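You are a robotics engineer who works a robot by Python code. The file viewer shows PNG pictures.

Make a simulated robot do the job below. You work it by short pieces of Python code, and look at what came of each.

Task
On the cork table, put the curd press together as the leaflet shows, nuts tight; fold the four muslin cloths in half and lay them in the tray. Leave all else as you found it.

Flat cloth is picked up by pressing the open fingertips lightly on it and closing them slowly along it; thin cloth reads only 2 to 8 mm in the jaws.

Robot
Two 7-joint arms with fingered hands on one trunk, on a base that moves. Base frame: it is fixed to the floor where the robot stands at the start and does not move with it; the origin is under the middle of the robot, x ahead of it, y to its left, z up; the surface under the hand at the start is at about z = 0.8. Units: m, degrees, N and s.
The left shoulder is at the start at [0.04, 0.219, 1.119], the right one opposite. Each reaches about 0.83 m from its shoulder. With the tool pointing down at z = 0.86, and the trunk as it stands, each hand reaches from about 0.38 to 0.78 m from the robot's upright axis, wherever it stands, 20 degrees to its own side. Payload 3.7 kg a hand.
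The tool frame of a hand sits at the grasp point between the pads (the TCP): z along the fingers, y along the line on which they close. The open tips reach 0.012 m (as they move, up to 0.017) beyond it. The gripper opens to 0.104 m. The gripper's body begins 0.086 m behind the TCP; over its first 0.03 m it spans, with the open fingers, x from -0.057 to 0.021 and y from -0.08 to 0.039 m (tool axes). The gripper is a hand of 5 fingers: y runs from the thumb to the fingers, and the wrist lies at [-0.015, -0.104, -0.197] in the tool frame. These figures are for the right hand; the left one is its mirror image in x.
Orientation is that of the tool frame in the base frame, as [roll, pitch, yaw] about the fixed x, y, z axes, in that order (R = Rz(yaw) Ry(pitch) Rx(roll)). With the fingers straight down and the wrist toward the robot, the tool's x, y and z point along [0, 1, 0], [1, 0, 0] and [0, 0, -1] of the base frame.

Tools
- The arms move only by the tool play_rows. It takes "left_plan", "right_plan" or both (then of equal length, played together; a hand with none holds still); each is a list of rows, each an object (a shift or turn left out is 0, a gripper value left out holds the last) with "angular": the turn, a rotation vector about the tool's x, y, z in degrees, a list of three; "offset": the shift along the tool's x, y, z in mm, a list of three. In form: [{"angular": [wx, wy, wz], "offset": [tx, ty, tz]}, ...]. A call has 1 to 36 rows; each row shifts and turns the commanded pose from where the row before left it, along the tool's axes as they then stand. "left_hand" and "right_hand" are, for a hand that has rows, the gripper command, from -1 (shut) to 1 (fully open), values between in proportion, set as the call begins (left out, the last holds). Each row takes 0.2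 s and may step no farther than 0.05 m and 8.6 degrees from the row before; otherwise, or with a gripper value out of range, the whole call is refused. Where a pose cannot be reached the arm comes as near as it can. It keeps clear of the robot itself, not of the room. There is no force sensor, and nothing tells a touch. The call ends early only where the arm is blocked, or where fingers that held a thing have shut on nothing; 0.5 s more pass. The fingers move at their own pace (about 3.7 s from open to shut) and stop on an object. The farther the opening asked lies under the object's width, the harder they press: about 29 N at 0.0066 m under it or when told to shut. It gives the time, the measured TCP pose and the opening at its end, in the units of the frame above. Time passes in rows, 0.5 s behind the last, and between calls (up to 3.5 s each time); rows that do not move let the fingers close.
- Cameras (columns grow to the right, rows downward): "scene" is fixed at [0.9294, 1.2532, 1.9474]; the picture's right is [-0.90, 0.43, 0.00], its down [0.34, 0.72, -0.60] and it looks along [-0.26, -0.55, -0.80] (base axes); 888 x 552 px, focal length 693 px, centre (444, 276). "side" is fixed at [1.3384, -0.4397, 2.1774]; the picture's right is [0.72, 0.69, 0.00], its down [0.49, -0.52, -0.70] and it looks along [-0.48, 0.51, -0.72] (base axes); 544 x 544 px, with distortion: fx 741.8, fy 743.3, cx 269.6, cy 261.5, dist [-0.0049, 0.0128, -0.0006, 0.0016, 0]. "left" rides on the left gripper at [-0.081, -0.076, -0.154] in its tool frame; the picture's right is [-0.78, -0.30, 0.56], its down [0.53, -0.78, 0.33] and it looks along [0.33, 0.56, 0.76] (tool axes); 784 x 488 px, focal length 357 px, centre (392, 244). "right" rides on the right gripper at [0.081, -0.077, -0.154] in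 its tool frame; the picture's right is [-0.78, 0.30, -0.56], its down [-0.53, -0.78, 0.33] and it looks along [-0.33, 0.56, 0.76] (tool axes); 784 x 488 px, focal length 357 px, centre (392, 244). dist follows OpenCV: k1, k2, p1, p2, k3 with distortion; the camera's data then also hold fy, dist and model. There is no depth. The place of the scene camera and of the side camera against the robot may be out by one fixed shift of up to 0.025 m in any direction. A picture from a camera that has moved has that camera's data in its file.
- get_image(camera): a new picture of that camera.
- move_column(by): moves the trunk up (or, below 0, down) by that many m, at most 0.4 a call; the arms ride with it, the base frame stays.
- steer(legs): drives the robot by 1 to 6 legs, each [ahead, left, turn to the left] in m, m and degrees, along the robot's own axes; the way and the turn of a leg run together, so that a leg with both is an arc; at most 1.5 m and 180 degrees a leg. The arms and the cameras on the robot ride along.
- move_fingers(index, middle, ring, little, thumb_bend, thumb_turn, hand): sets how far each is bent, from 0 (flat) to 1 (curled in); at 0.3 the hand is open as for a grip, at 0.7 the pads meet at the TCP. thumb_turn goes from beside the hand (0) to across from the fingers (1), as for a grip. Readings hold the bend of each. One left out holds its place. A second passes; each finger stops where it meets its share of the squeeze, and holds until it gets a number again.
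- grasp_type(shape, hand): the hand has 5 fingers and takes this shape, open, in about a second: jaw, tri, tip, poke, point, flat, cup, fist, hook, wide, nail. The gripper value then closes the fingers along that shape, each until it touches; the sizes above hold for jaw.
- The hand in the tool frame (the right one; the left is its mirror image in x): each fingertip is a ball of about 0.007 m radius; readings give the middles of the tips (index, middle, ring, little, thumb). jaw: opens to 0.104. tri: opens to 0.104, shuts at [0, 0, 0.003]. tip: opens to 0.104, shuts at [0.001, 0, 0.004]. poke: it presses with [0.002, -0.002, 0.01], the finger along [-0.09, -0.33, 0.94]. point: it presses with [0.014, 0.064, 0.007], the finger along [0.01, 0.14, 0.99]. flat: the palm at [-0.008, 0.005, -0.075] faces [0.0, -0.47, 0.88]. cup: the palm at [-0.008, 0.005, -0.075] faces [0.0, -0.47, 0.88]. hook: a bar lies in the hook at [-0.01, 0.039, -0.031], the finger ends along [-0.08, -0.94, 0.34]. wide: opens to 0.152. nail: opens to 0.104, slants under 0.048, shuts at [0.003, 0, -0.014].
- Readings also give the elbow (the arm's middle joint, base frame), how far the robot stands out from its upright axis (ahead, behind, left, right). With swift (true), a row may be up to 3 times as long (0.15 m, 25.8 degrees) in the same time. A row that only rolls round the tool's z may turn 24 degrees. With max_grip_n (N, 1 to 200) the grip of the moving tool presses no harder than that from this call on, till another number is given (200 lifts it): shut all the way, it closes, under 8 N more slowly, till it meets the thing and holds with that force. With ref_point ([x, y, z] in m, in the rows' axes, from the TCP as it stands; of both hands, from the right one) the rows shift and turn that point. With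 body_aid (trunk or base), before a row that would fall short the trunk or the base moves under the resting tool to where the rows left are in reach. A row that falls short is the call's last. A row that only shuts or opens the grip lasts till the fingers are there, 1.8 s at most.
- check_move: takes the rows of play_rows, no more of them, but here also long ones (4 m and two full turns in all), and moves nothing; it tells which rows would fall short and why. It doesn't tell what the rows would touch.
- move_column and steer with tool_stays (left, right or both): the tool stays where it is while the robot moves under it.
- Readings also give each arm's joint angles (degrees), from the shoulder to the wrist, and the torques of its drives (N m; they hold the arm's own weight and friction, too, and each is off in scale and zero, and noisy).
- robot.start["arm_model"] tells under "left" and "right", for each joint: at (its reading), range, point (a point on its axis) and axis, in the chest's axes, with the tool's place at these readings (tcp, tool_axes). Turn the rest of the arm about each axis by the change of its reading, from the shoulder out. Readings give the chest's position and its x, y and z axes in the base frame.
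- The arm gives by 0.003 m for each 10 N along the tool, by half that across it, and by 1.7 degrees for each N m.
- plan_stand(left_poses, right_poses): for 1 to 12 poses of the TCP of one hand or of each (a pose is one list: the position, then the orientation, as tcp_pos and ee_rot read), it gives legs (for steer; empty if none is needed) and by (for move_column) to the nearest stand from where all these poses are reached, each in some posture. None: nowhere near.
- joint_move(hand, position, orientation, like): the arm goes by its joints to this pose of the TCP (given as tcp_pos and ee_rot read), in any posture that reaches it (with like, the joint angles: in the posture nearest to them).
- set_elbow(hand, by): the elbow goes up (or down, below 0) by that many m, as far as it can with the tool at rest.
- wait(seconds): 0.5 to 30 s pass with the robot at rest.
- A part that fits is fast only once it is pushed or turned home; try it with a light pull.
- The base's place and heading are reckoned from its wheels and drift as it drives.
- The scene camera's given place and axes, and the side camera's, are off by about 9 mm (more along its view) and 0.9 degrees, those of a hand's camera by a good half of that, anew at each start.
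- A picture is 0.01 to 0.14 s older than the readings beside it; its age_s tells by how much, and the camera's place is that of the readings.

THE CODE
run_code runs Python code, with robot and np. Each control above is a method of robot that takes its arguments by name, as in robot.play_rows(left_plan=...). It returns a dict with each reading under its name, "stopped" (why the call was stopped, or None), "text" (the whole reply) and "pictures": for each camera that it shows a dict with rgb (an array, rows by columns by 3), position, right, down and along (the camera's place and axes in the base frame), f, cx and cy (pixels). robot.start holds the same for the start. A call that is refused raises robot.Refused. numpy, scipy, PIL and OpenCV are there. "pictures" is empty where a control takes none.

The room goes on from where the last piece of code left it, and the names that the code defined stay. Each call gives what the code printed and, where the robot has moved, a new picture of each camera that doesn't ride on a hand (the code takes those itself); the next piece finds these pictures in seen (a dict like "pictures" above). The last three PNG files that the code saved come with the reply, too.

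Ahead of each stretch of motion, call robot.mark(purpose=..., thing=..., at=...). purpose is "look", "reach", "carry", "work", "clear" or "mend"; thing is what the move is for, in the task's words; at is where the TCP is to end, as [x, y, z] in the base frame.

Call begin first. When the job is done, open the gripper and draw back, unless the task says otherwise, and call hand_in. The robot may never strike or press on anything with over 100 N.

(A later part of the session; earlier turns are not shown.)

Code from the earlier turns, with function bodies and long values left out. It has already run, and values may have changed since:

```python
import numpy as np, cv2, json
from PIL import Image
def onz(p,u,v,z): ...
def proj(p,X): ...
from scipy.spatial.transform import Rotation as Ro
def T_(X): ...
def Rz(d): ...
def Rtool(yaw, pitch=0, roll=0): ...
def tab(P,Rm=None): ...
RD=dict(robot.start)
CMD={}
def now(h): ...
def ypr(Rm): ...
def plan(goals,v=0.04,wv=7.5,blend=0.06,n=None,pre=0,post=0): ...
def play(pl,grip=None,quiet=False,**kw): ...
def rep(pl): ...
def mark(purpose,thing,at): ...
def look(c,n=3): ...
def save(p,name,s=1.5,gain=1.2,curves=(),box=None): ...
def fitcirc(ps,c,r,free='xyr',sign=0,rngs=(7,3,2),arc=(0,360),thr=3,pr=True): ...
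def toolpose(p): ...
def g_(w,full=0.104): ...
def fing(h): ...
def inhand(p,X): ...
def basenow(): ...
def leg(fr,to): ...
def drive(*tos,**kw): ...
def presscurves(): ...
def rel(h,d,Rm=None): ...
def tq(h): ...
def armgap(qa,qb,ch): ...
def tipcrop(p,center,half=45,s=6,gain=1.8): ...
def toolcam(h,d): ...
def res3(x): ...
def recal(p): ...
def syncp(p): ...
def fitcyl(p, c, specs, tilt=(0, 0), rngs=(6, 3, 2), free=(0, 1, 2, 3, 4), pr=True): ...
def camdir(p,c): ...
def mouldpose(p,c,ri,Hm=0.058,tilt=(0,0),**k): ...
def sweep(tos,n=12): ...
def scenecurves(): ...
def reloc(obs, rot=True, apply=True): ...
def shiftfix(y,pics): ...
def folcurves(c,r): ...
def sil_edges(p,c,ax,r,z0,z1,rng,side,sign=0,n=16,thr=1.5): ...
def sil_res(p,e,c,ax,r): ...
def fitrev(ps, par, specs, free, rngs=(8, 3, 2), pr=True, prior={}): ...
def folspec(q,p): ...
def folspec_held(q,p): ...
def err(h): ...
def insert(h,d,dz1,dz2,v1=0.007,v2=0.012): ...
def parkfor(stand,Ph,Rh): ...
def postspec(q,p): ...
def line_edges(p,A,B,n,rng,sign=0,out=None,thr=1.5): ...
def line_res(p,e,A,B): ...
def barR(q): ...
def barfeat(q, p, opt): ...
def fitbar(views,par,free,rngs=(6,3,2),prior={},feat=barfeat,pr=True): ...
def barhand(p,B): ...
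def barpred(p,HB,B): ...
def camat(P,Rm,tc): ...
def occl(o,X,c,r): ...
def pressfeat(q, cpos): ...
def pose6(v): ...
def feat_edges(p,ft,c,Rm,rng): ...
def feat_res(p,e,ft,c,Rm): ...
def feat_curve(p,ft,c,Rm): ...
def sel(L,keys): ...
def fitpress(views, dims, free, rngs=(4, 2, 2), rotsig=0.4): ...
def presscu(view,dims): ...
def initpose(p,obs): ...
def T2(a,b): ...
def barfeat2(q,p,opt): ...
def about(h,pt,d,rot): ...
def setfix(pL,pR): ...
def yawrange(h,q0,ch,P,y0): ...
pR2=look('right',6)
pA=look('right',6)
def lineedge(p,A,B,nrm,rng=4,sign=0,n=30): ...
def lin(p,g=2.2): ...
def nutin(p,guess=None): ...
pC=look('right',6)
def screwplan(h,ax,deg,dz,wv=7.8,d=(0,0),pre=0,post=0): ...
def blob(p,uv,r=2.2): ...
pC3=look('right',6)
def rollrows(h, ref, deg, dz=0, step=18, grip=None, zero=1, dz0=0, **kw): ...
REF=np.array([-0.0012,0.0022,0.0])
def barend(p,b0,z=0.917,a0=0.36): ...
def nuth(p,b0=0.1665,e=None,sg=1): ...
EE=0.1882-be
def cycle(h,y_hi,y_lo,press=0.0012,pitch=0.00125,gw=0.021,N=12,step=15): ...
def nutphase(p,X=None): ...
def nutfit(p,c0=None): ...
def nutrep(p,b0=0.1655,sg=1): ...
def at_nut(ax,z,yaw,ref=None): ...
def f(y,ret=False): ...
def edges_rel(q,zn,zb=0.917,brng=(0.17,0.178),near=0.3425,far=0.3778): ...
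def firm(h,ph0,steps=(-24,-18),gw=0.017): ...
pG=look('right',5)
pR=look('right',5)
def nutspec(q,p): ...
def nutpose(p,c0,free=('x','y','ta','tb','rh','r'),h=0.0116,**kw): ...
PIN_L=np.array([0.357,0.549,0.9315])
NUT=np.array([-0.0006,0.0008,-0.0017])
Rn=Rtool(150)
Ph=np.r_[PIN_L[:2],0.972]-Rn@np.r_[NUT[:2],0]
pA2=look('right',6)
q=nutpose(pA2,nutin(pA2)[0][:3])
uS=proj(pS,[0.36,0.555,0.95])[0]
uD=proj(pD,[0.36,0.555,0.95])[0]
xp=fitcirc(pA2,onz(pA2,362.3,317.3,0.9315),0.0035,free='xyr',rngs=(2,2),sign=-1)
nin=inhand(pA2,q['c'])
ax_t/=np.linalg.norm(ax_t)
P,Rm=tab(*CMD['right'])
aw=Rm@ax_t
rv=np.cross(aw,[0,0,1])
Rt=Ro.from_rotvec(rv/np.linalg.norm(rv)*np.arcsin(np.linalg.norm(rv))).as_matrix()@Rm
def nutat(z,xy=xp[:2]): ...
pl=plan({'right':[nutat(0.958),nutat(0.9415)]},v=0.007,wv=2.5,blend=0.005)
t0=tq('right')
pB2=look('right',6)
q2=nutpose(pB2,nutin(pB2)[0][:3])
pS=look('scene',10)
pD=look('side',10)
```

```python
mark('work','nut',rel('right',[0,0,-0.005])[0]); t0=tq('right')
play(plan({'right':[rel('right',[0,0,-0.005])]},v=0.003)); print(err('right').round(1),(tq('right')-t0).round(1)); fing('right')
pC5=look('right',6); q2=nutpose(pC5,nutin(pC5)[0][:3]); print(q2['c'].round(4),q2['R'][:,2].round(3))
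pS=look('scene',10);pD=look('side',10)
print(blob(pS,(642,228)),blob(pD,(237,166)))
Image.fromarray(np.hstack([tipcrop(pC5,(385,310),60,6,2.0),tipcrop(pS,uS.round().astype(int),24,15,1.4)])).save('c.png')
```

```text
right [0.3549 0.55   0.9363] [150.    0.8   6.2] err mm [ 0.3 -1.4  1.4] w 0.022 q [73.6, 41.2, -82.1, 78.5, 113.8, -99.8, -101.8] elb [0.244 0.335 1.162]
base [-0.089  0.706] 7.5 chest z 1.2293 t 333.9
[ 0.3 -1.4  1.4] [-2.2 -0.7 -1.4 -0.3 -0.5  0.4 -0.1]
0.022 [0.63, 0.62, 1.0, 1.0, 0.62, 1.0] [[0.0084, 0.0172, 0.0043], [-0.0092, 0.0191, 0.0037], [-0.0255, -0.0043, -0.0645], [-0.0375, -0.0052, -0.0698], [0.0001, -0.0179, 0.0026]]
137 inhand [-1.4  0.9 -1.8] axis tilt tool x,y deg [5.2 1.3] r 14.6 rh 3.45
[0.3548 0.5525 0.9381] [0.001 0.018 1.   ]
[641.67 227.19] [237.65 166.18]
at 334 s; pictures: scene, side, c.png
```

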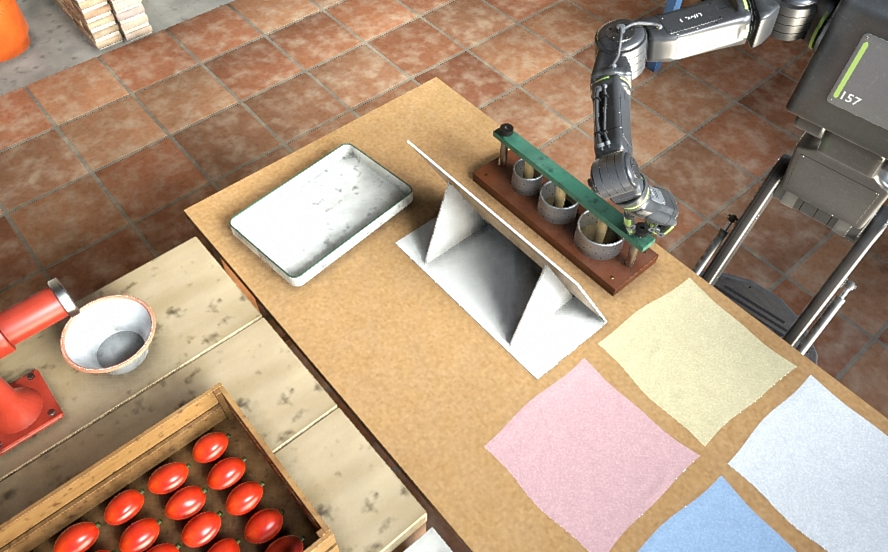

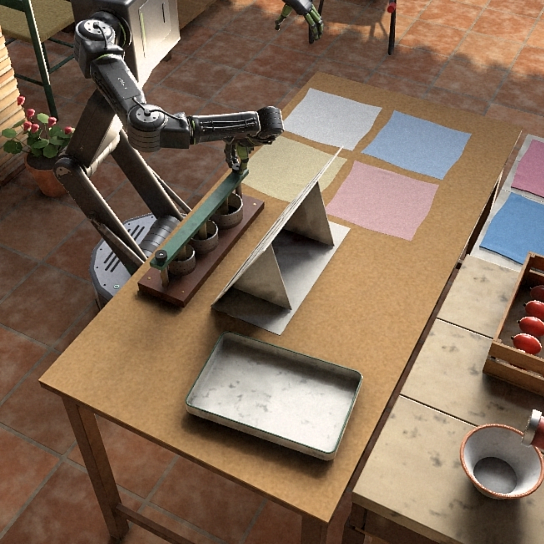

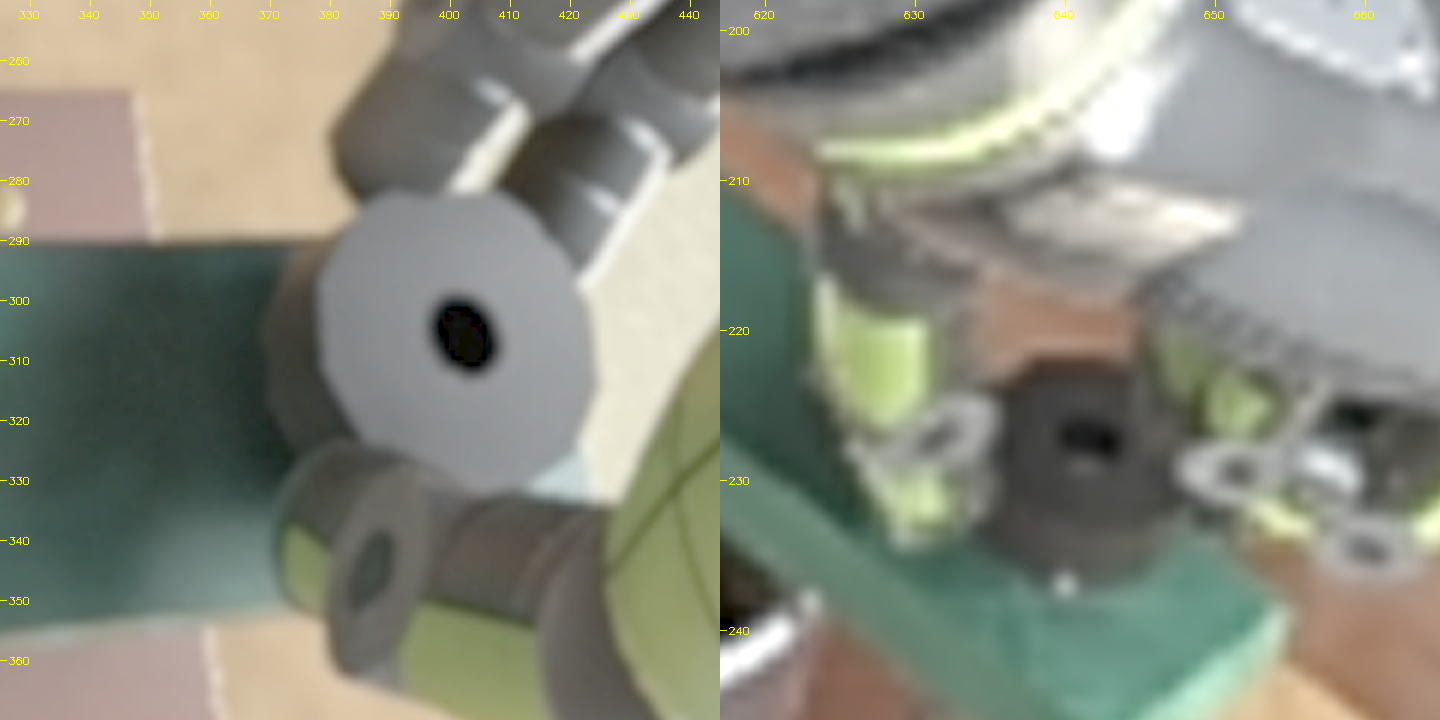

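```python
P,Rm=tab(*CMD['right']); axc=P+Rm@np.array([-0.0012,0.0008,0.0]); AXL=q2['c'][:2].copy()
pl=screwplan('right',axc,-170,-0.0004,wv=8.2); rep(pl)
mark('work','nut',tab(pl['right'][-1][0])); play(pl); fing('right')
p1=look('right',4); q3=nutpose(p1,nutin(p1)[0][:3]); print(q3['c'].round(4),q3['R'][:,2].round(3))
pS=look('scene',8); print(blob(pS,(642,227)))
Image.fromarray(np.hstack([tipcrop(p1,(385,310),60,6,2.0),tipcrop(pS,uS.round().astype(int),24,15,1.4)])).save('c.png')
```

```text
right 23 rows; max ik err 0.0001 min leaflet clr 0.111 q end [ 60.  55. -80. 131.  30. -93. 103.] elbow end [0.18 0.27 1.13] min margin 12
every row is in reach
right fingertips at the last pose, as now bent (base frame): [[0.21, 0.626, 0.931], [0.21, 0.609, 0.929], [0.186, 0.588, 0.996], [0.184, 0.575, 1.0], [0.175, 0.62, 0.931]]
right [0.3546 0.5547 0.9368] [-19.7   0.9   5.6] err mm [0.4 0.5 2.3] w 0.0209 q [60.7, 55.6, -79.6, 131.5, 30.3, -92.9, 102.6] elb [0.182 0.27  1.137]
base [-0.089  0.706] 7.5 chest z 1.2292 t 338.8
0.0209 [0.63, 0.62, 1.0, 1.0, 0.62, 1.0] [[0.0084, 0.0172, 0.0043], [-0.0092, 0.0191, 0.0037], [-0.0255, -0.0043, -0.0645], [-0.0375, -0.0052, -0.0698], [0.0001, -0.0179, 0.0026]]
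140 inhand [-0.8  0.8 -1.7] axis tilt tool x,y deg [4.8 2. ] r 14.51 rh 4.03
[0.3548 0.5535 0.9385] [ 0.013 -0.02   1.   ]
[641.83 227.52]
at 339 s; pictures: scene, side, c.png
```

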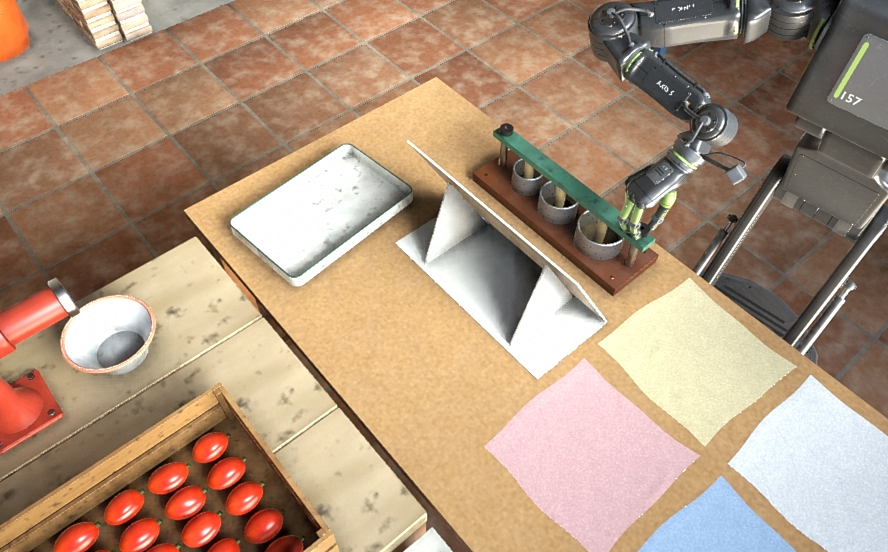

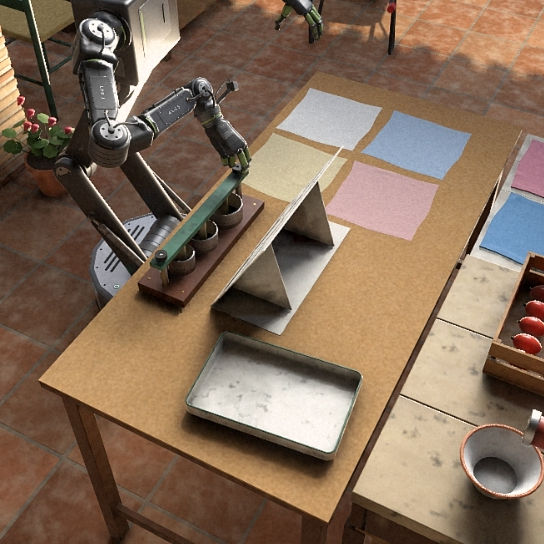

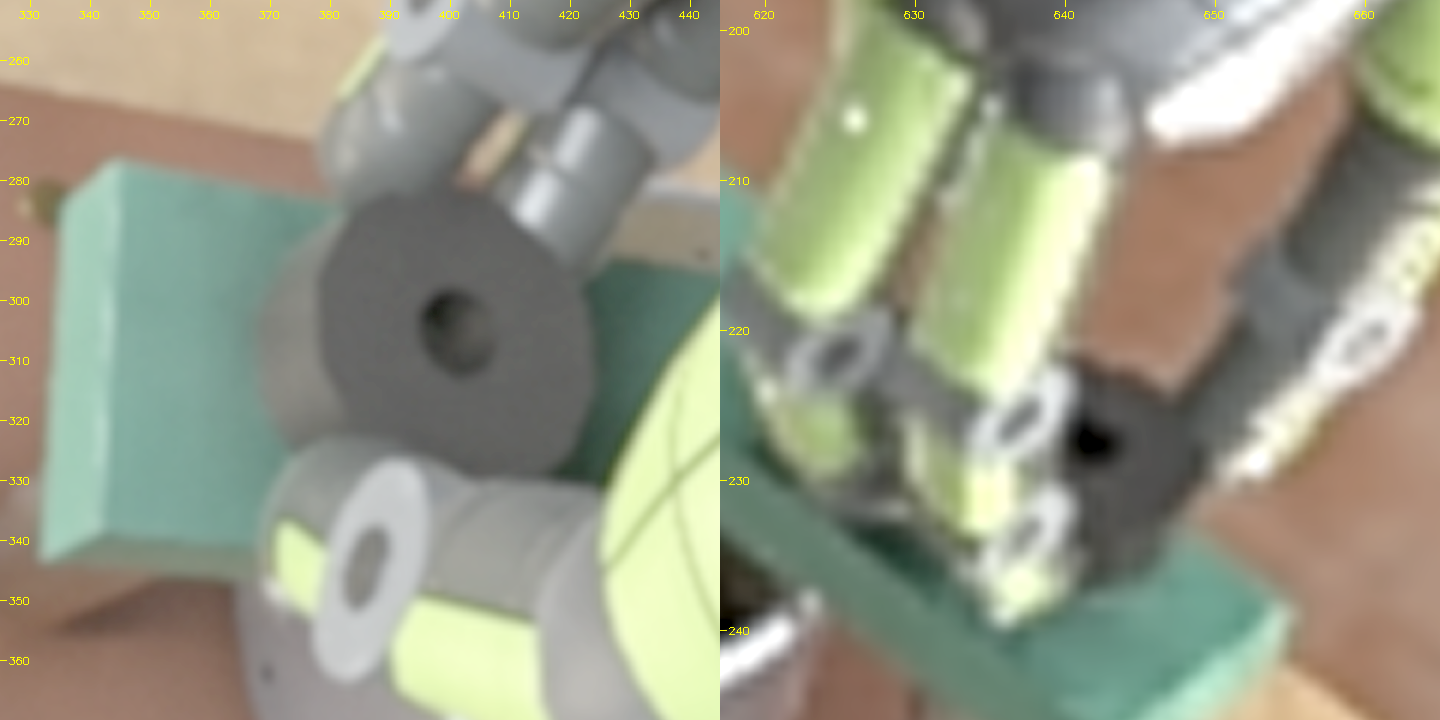

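```python
AXL=np.array([0.3548,0.5528])
def nutrepL(p):
    c,ph,r=nutfit(p); o=p['position']; d=c-o; X=o+d*(0.5526-o[1])/d[1]; return 'top',X.round(4),'phase',ph,'r',r
def nutrepL2(p):
    c,ph,r=nutfit(p); be=barend(p,0.5765,a0=0.355); o=p['position']; d=c-o; X=o+d*((be-EE)-o[1])/d[1]; return 'via end',X[2].round(4)
print(nutrepL2(p1))
mark('work','nut',(0.355,0.553,0.935))
Pl,Rl=at_nut(AXL,0.9358,-20)
play(plan({'right':[(Pl,Rl)]},pre=1),grip={'right':g_(0.040)},quiet=True)
rollrows('right',REF,180,step=21,zero=0); p=look('right',4); syncp(p); print(nutrepL(p),inhand(p,nutfit(p)[0]).round(4),toolpose(p)[0].round(4),ypr(toolpose(p)[1]).round(1))
for i in range(4):
    p1,p=cycle('right',160,-25,press=0.0006,pitch=0.0014,step=18); print(nutrepL2(p1),nutrepL(p),inhand(p,nutfit(p)[0]).round(4))
Image.fromarray(np.hstack([tipcrop(p1,(385,310),60,6,2.0),tipcrop(p,(385,310),60,6,2.0)])).save('c.png')
```

```text
('via end', np.float64(0.9406))
('top', array([0.3544, 0.5526, 0.9361]), 'phase', 19.3, 'r', np.float64(14.69)) [-0.0007  0.0018 -0.0017] [0.3563 0.5503 0.9359] [ 1.602e+02 -1.000e-01  3.000e-01]
stroke -185 err [1.2 0.2 0.6] w 0.0234 | back: z 0.934 t 351.1
('via end', np.float64(0.9392)) ('top', array([0.3544, 0.5526, 0.9359]), 'phase', 14.4, 'r', np.float64(14.78)) [-0.0013  0.0026 -0.0017]
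stroke -185 err [ 0.8  0.8 -0.2] w 0.0241 | back: z 0.933 t 358.4
('via end', np.float64(0.9385)) ('top', array([0.3546, 0.5526, 0.9345]), 'phase', 12.1, 'r', np.float64(14.79)) [-0.0016  0.0029 -0.0017]
stroke -185 err [ 1.1  0.3 -0.1] w 0.0241 | back: z 0.9329 t 366.2
('via end', np.float64(0.9379)) ('top', array([0.3546, 0.5526, 0.9344]), 'phase', 9.3, 'r', np.float64(14.78)) [-0.0011  0.0029 -0.0017]
stroke -185 err [ 1.6  0.4 -0.6] w 0.0245 | back: z 0.9318 t 373.8
('via end', np.float64(0.9372)) ('top', array([0.3546, 0.5526, 0.9334]), 'phase', 7.5, 'r', np.float64(14.81)) [-0.0015  0.0017 -0.0017]
at 374 s; pictures: scene, side, c.png
```

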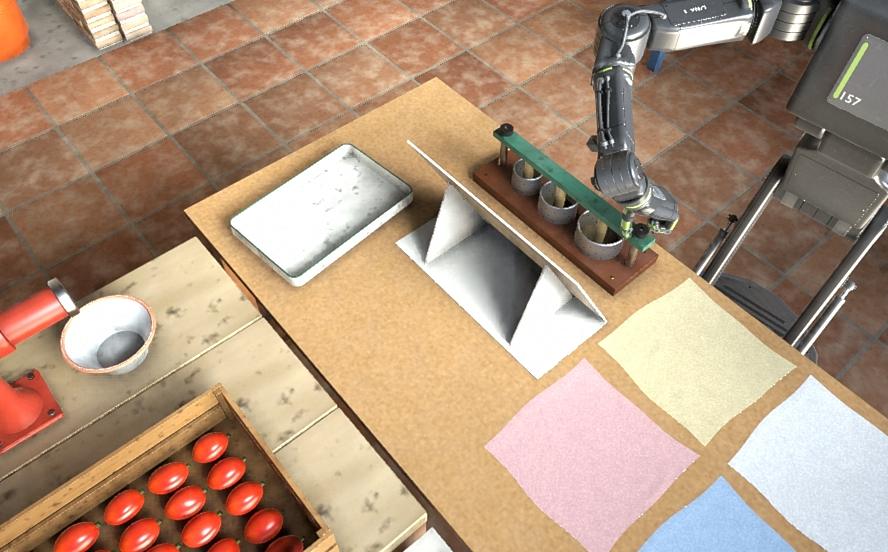

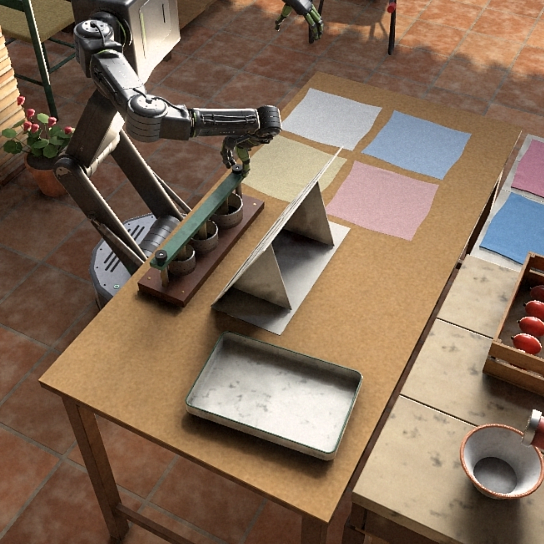

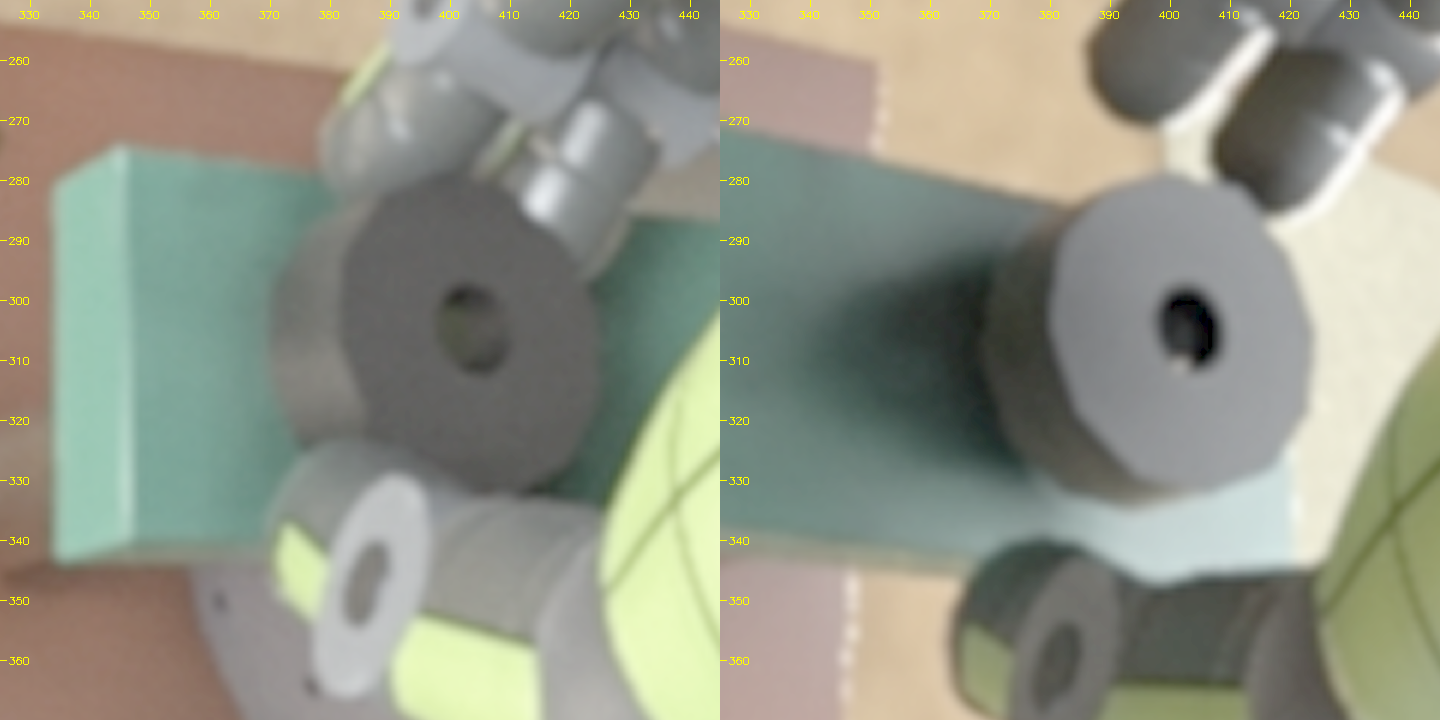

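```python
mark('work','nut',(0.355,0.553,0.9303))
for i,pt in enumerate((0.0014,0.0012,0.0)):
    syncp(p)
    p1,p=cycle('right',160,-25,press=0.0,pitch=pt,step=18); ft=np.array(p1['rd']['right_fingertips'])
    print(nutrepL2(p1),nutrepL(p),inhand(p,nutfit(p)[0]).round(4),'thumb x',ft[4,0])
    if ft[4,0]<-0.0028: break
Image.fromarray(np.hstack([tipcrop(p1,(385,310),60,6,2.0),tipcrop(p,(385,310),60,6,2.0)])).save('c.png')
```

```text
stroke -185 err [1.7 0.2 0.2] w 0.0227 | back: z 0.9311 t 381.3
('via end', np.float64(0.9367)) ('top', array([0.3545, 0.5526, 0.933 ]), 'phase', 7.0, 'r', np.float64(14.85)) [-0.0021  0.0024 -0.0017] thumb x 0.001
stroke -185 err [ 0.9  1.  -0.4] w 0.0234 | back: z 0.9296 t 388.8
('via end', np.float64(0.9361)) ('top', array([0.3543, 0.5526, 0.9325]), 'phase', 7.2, 'r', np.float64(14.92)) [-0.0017  0.0036 -0.0017] thumb x 0.0014
stroke -185 err [ 0.9  0.  -0.3] w 0.0238 | back: z 0.9297 t 396.4
('via end', np.float64(0.9354)) ('top', array([0.3548, 0.5526, 0.9318]), 'phase', 7.9, 'r', np.float64(14.87)) [-0.0019  0.0027 -0.0017] thumb x 0.0008
at 396 s; pictures: scene, side, c.png
```

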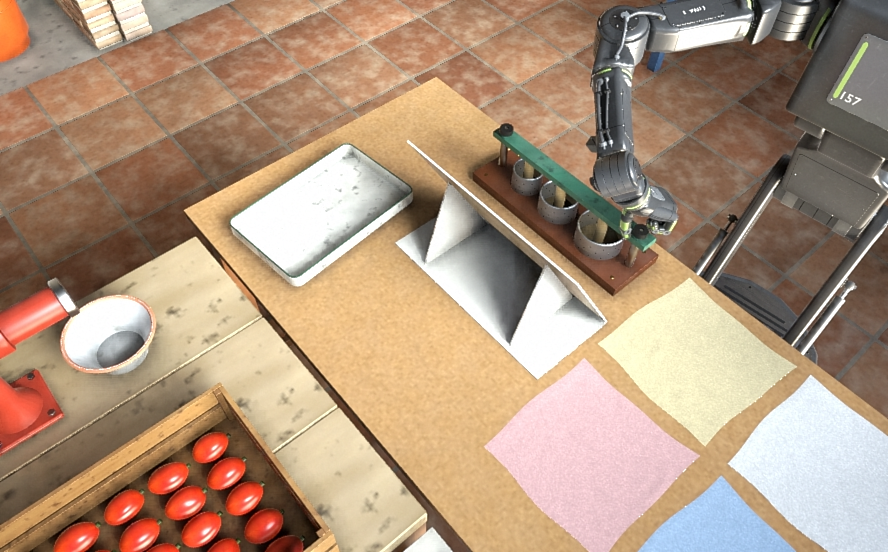

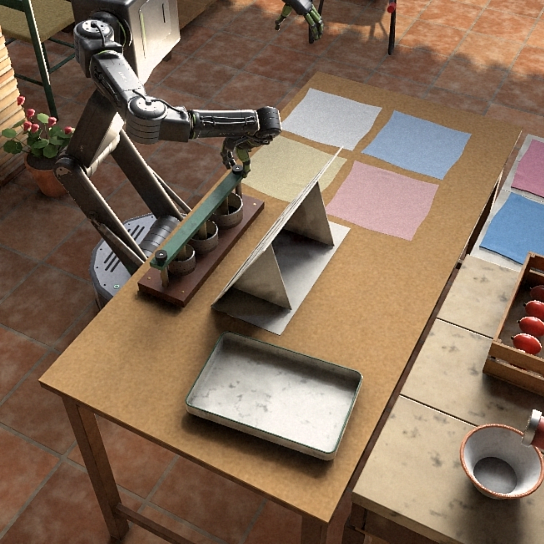

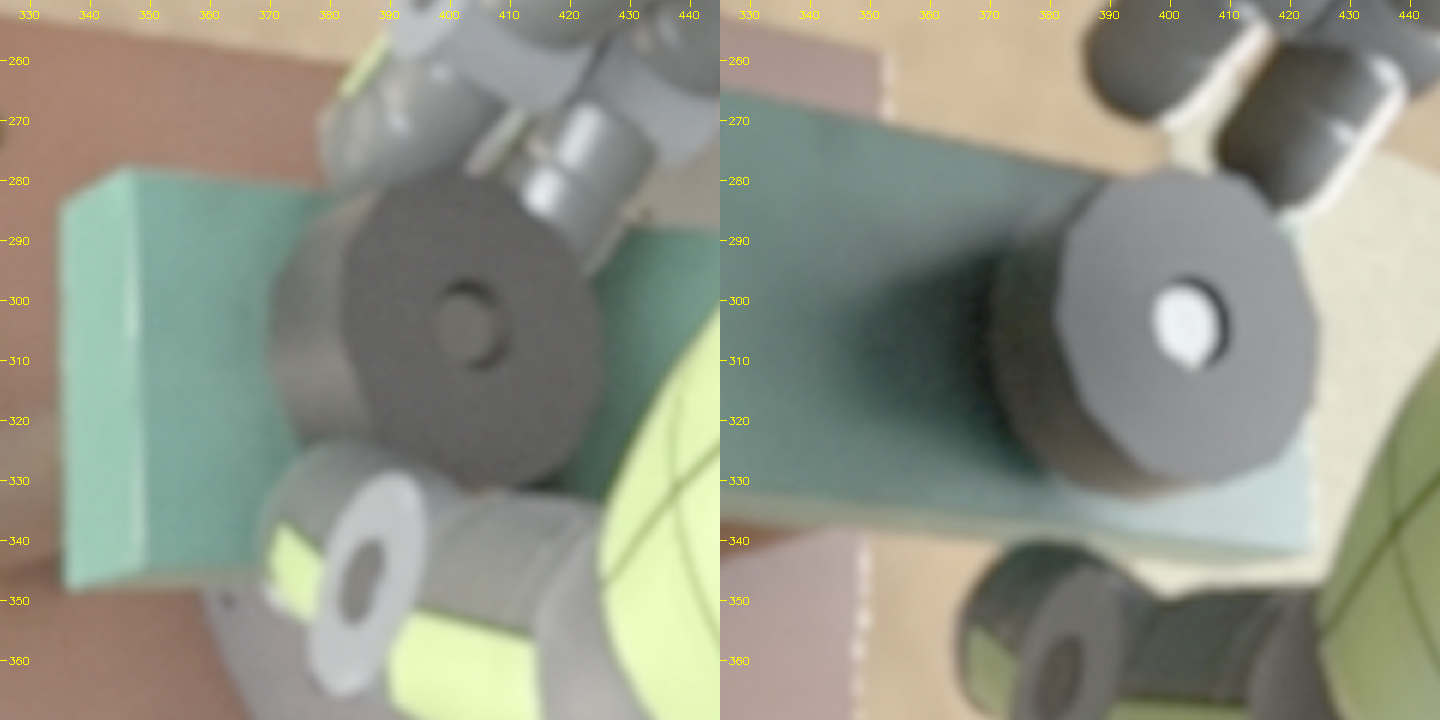

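```python
syncp(p); ph0=7.9; QQ=[]
mark('work','nut',(0.355,0.553,0.930))
for i in range(3):
    rollrows('right',REF,-45,step=15,zero=1 if i==0 else 0,dz=0.0003 if i==0 else 0,grip=g_(0.019) if i==0 else None,max_grip_n=16)
    q_=look('right',4); QQ.append(q_); c,ph,r=nutfit(q_); dph=(ph0-ph+5)%30-5; ph0=ph; ft=np.array(RD['right_fingertips'])
    print('yaw',ypr(now('right')[1]).round(1),'err',err('right').round(1),'w',RD['right_grip_width'],'phase',ph,'dph',round(dph,1),ft[[0,1,4]].round(4).tolist())
    if ft[4,0]<-0.0025 or ft[1,1]-ft[0,1]>0.004: break
Image.fromarray(np.hstack([tipcrop(q_,(395,310),48,5,2.0) for q_ in QQ])).save('c.png')
```

```text
yaw [114.7  -0.2   0.7] err [-1.2 -0.5 -1.1] w 0.0223 phase 2.0 dph 5.9 [[0.0087, 0.0169, 0.0036], [-0.0089, 0.0192, 0.0049], [-0.0027, -0.0179, 0.0018]]
at 399 s; pictures: scene, side, c.png
```

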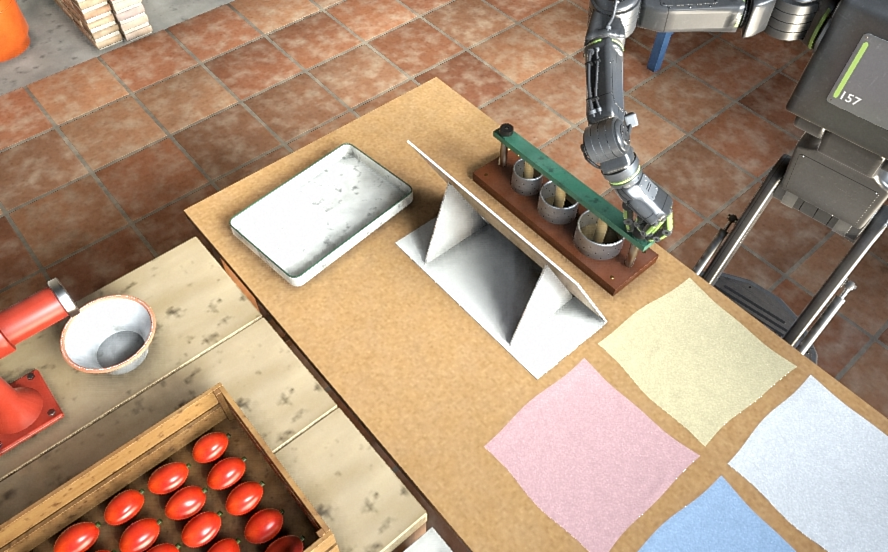

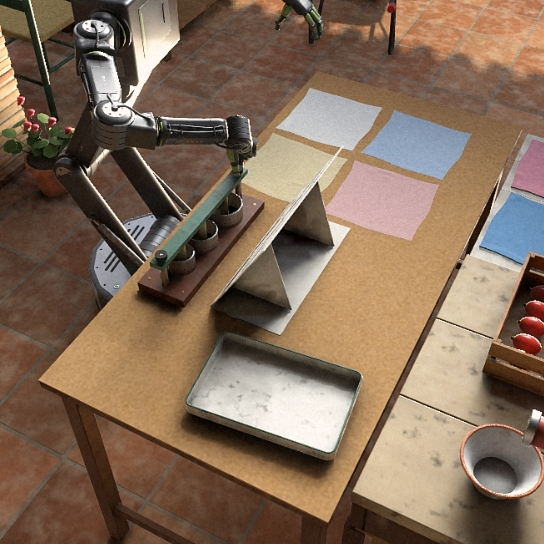

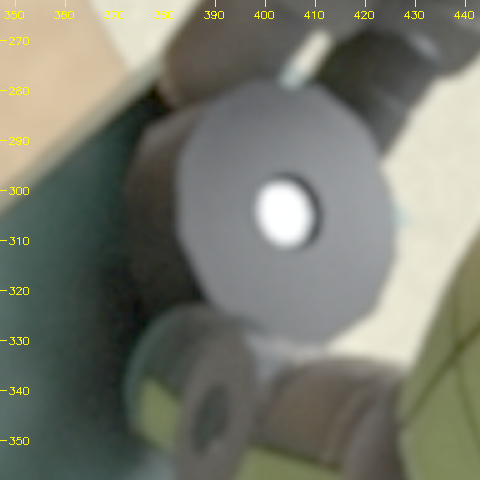

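```python
def firm2(h,ph0,n=3,s=-18):
    out=[]
    for i in range(n):
        rollrows(h,REF,s,step=9,zero=1 if i==0 else 0,grip=g_(0.016) if i==0 else None,max_grip_n=28); q_=look(h,5); out.append(q_); c,ph,r=nutfit(q_)
        dph=(ph0-ph+5)%30-5; ph0=ph; ft=np.array(RD[h+'_fingertips']); ih=inhand(q_,c)
        print('yaw',ypr(now(h)[1]).round(1),'err',err(h).round(1),'w',RD[h+'_grip_width'],'phase',ph,'nut turned',round(dph,1),ft[[0,1,4]].round(4).tolist(),ih.round(4))
        if RD[h+'_grip_width']<0.017 or (dph<2.5 and i>0) or ft[4,0]-ih[0]>0.001: break
    return out,ph0
QQ,ph0=firm2('right',ph0,n=2)
Image.fromarray(np.hstack([tipcrop(q_,(395,310),55,6,2.0) for q_ in QQ])).save('c.png')
```

```text
yaw [97.1 -0.1  0.7] err [-1.3  0.1 -0.9] w 0.0184 phase 20.7 nut turned 11.3 [[0.0093, 0.0157, 0.0042], [-0.0077, 0.0186, 0.004], [-0.0031, -0.0169, 0.002]] [-0.0028  0.0025 -0.0017]
yaw [79.4 -0.3  0.6] err [-2.8  1.1 -1. ] w 0.0194 phase 6.8 nut turned 13.9 [[0.0093, 0.0142, 0.0031], [-0.0079, 0.0186, 0.0033], [-0.0031, -0.0169, 0.002]] [-0.0025  0.0035 -0.0017]
at 401 s; pictures: scene, side, c.png
```

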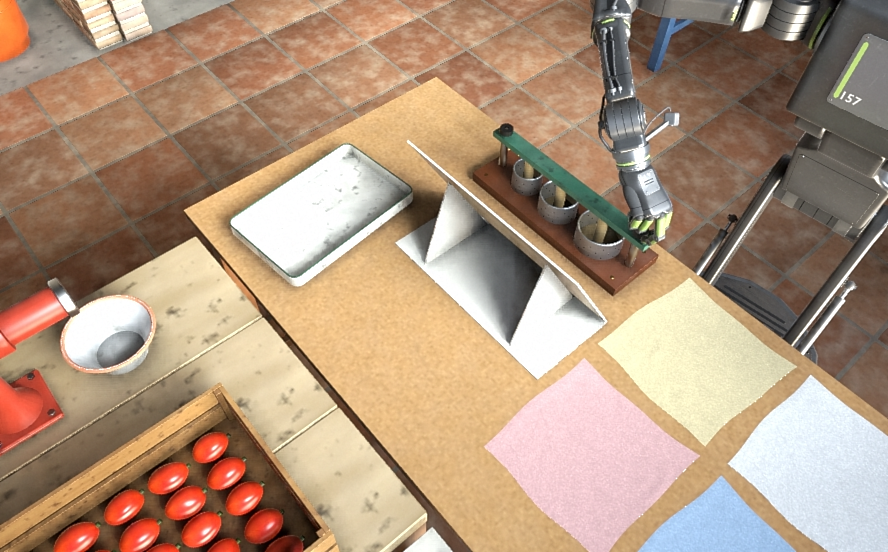

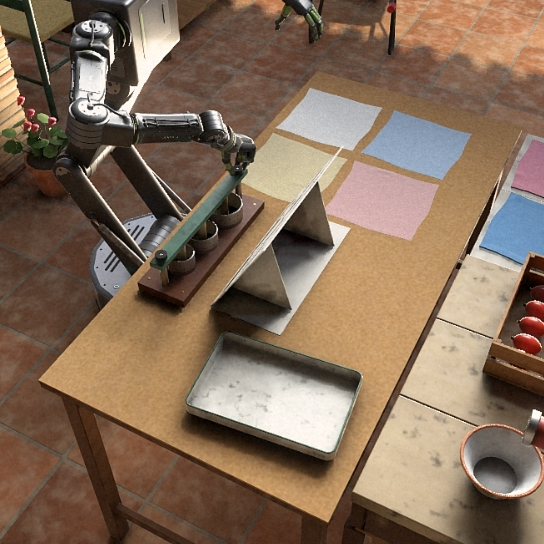

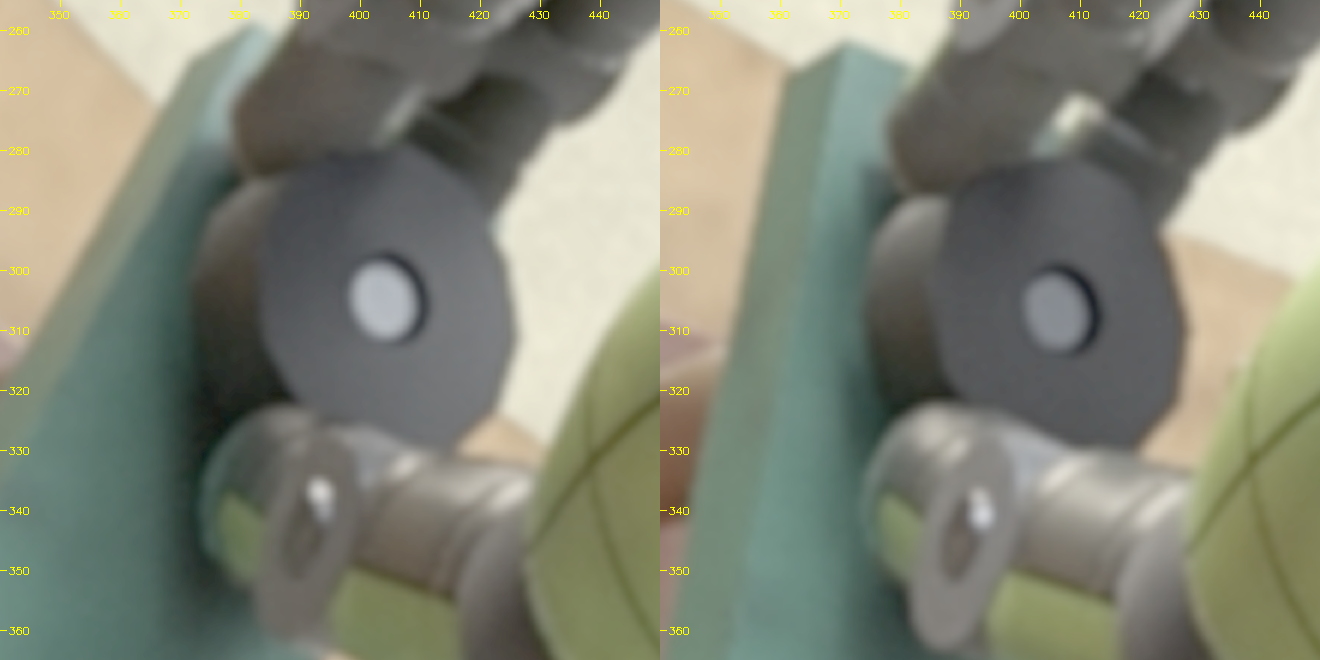

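```python
def firmstep(h,ph0,s=-18,dx=0.0):
    P,Rm=tab(*CMD[h]); c=P+Rm@REF
    play(plan({h:[about(h,c,Rz(s)@Rm[:,0]*dx,Rz(s))]},wv=8,n=3),quiet=True)
    q_=look(h,5); c,ph,r=nutfit(q_); dph=(ph0-ph+5)%30-5; ft=np.array(RD[h+'_fingertips']); ih=inhand(q_,c)
    print('yaw',ypr(now(h)[1]).round(1),'err',err(h).round(1),'w',RD[h+'_grip_width'],'phase',ph,'nut turned',round(dph,1),ft[[0,1,4]].round(4).tolist(),ih.round(4),proj(q_,c).round(1))
    return q_,ph,dph
QQ=[]
for i in range(3):
    q_,ph0,dph=firmstep('right',ph0,dx=-0.002 if i==0 else 0); QQ.append(q_)
    if dph<3 or RD['right_grip_width']<0.017: break
Image.fromarray(np.hstack([tipcrop(q_,(395,310),48,5,2.2) for q_ in QQ])).save('c.png')
```

```text
yaw [61.5 -0.   0.6] err [-4.2  2.9 -0.6] w 0.0198 phase 13.9 nut turned 22.9 [[0.0102, 0.0137, 0.0022], [-0.0066, 0.0205, 0.0053], [-0.0031, -0.0169, 0.002]] [-0.0003  0.0025 -0.0017] [[401.5 302.2]]
yaw [43.1  0.2  0.7] err [-4.7  7.1 -0.3] w 0.0187 phase 0.2 nut turned 13.7 [[0.0092, 0.0111, 0.0017], [-0.0097, 0.0183, 0.0054], [0.0099, -0.0077, -0.0002]] [-0.0002  0.0001 -0.0017] [[400.2 306.2]]
yaw [25.4 -0.1  0.7] err [-2.   6.6  1.4] w 0.0187 phase 0.6 nut turned -0.4 [[0.008, 0.0143, 0.0027], [-0.0077, 0.0183, 0.0049], [0.0081, -0.0123, 0.0024]] [-0.0013 -0.0009 -0.0017] [[401.1 308.7]]
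at 404 s; pictures: scene, side, c.png
```

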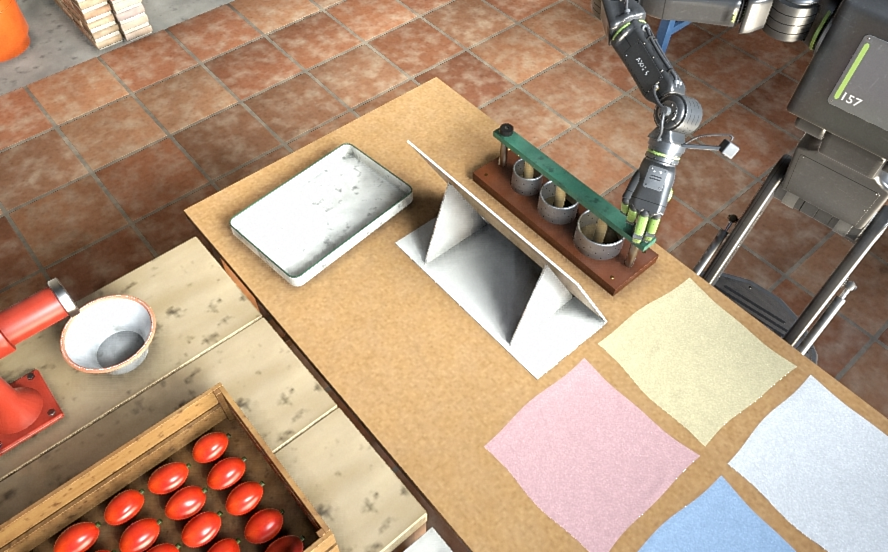

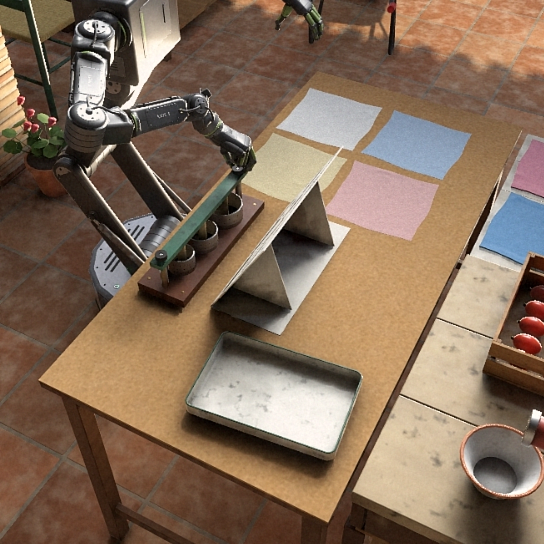

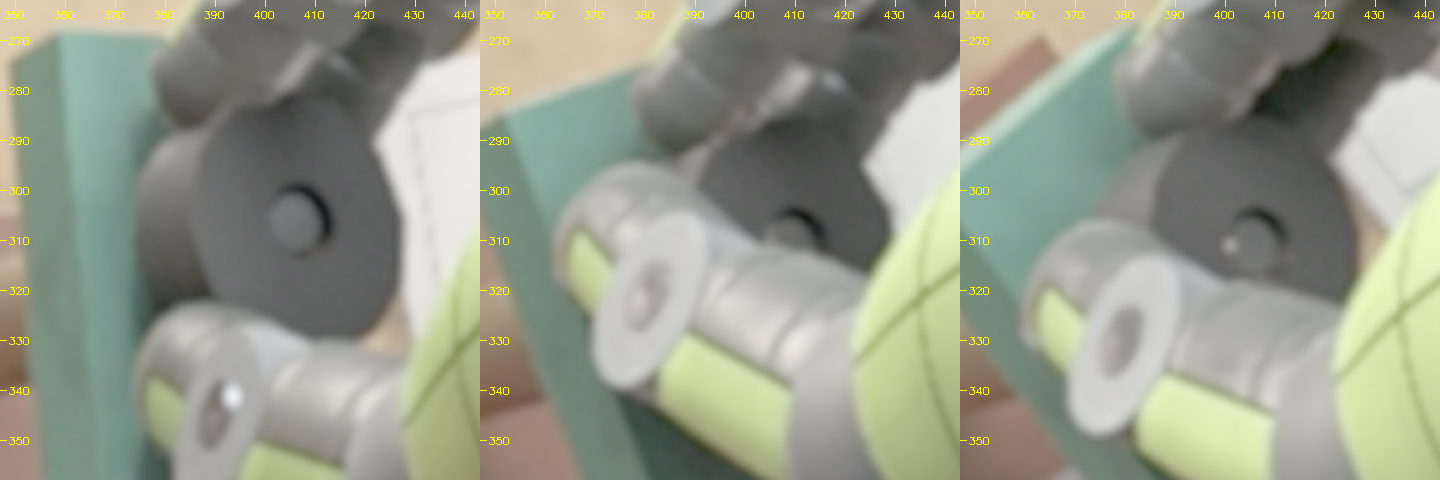

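```python
mark('work','nut',(0.355,0.553,0.930))
play(plan({'right':[rel('right',[-0.001,0.003,0.014]),at_nut(AXL,0.946,45),at_nut(AXL,0.945,135),at_nut(AXL,0.9302,140)]},v=0.012,blend=0.004,wv=8.3),grip={'right':g_(0.042)},max_grip_n=28)
p=look('right',6); c,ph0,r=nutfit(p); print(nutrepL(p), inhand(p,c).round(4), toolpose(p)[0].round(4))
Image.fromarray(tipcrop(p,(390,310),60,7,2.0)).save('c.png')
```

```text
right [0.3558 0.549  0.9306] [140.   -0.    0.2] err mm [ 0.1 -1.5  0.4] w 0.0432 q [81.5, 48.2, -95.7, 85.0, 122.4, -83.0, -101.2] elb [0.23  0.304 1.194]
base [-0.089  0.706] 7.5 chest z 1.2288 t 408.5
('top', array([0.3546, 0.5526, 0.9316]), 'phase', 28.0, 'r', np.float64(14.9)) [-0.0011  0.0022 -0.0017] [0.3557 0.5496 0.9308]
at 409 s; pictures: scene, side, c.png
```

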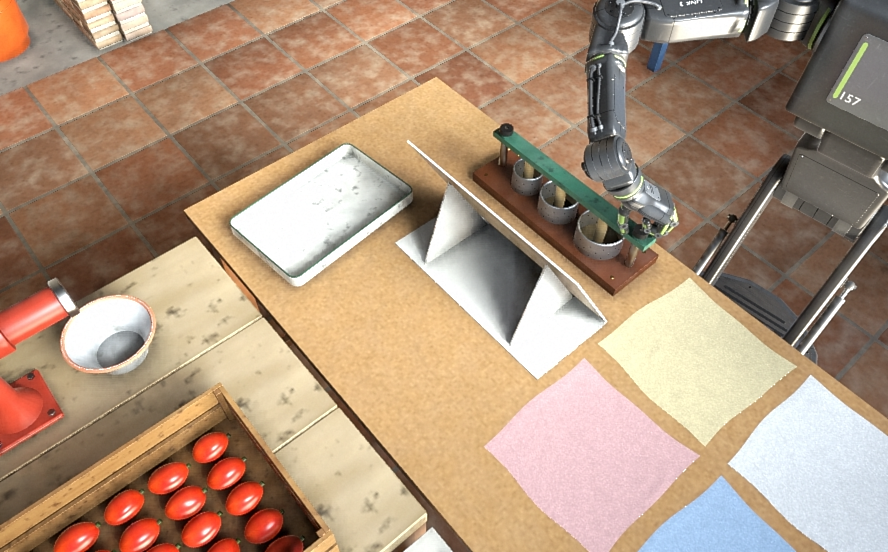

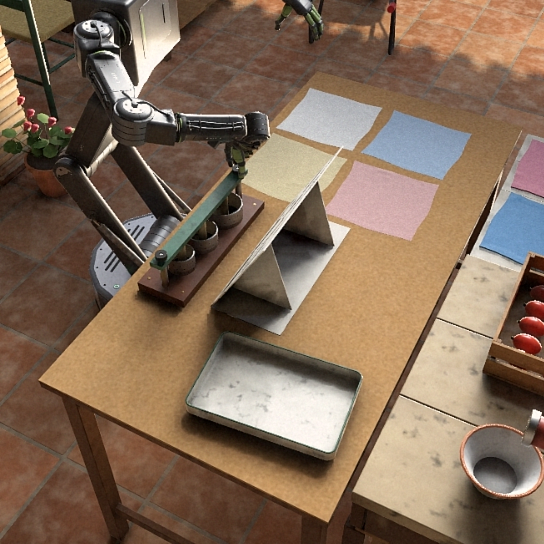

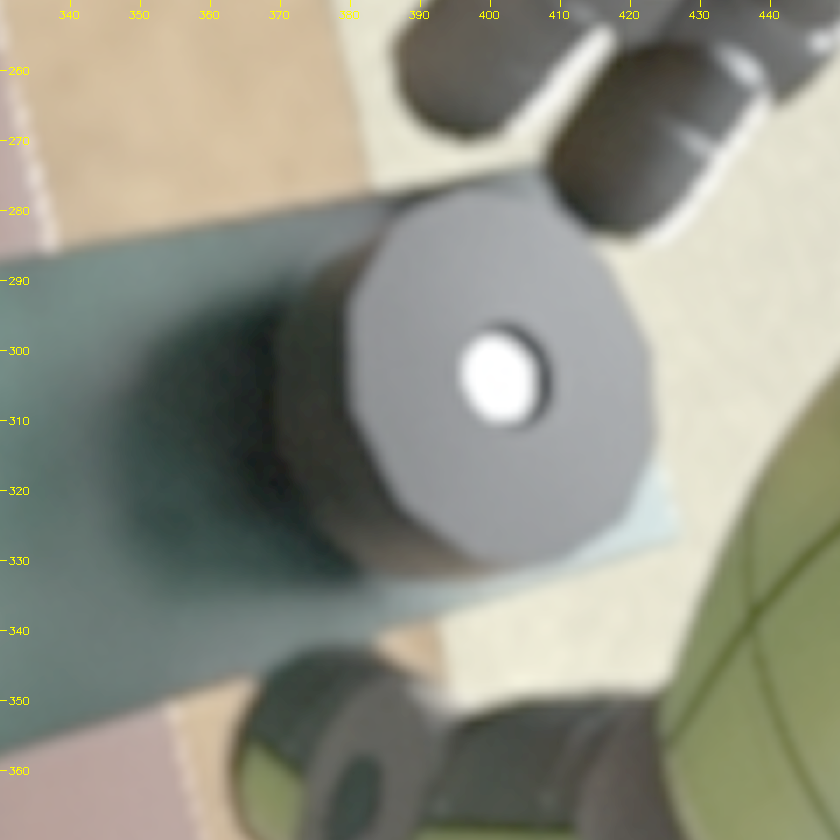

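```python
syncp(p)
mark('work','nut',(0.355,0.553,0.930))
QQ,ph0=firm('right',28.0,steps=(-24,-18))
Image.fromarray(np.hstack([tipcrop(q_,(390,310),55,6,2.0) for q_ in QQ])).save('c.png')
```

```text
yaw [116.3  -0.    0.3] err [-2.5 -1.3 -0.5] w 0.0205 phase 27.6 nut turned 0.4 [[0.0083, 0.0151, 0.0027], [-0.0095, 0.0202, 0.0038], [-0.0043, -0.0174, 0.001]]
yaw [98.9 -0.1  0.4] err [-4.1 -1.1 -1. ] w 0.0212 phase 26.3 nut turned 1.3 [[0.0088, 0.0131, 0.0023], [-0.0079, 0.0216, 0.004], [-0.0043, -0.0174, 0.001]]
at 412 s; pictures: scene, side, c.png
```

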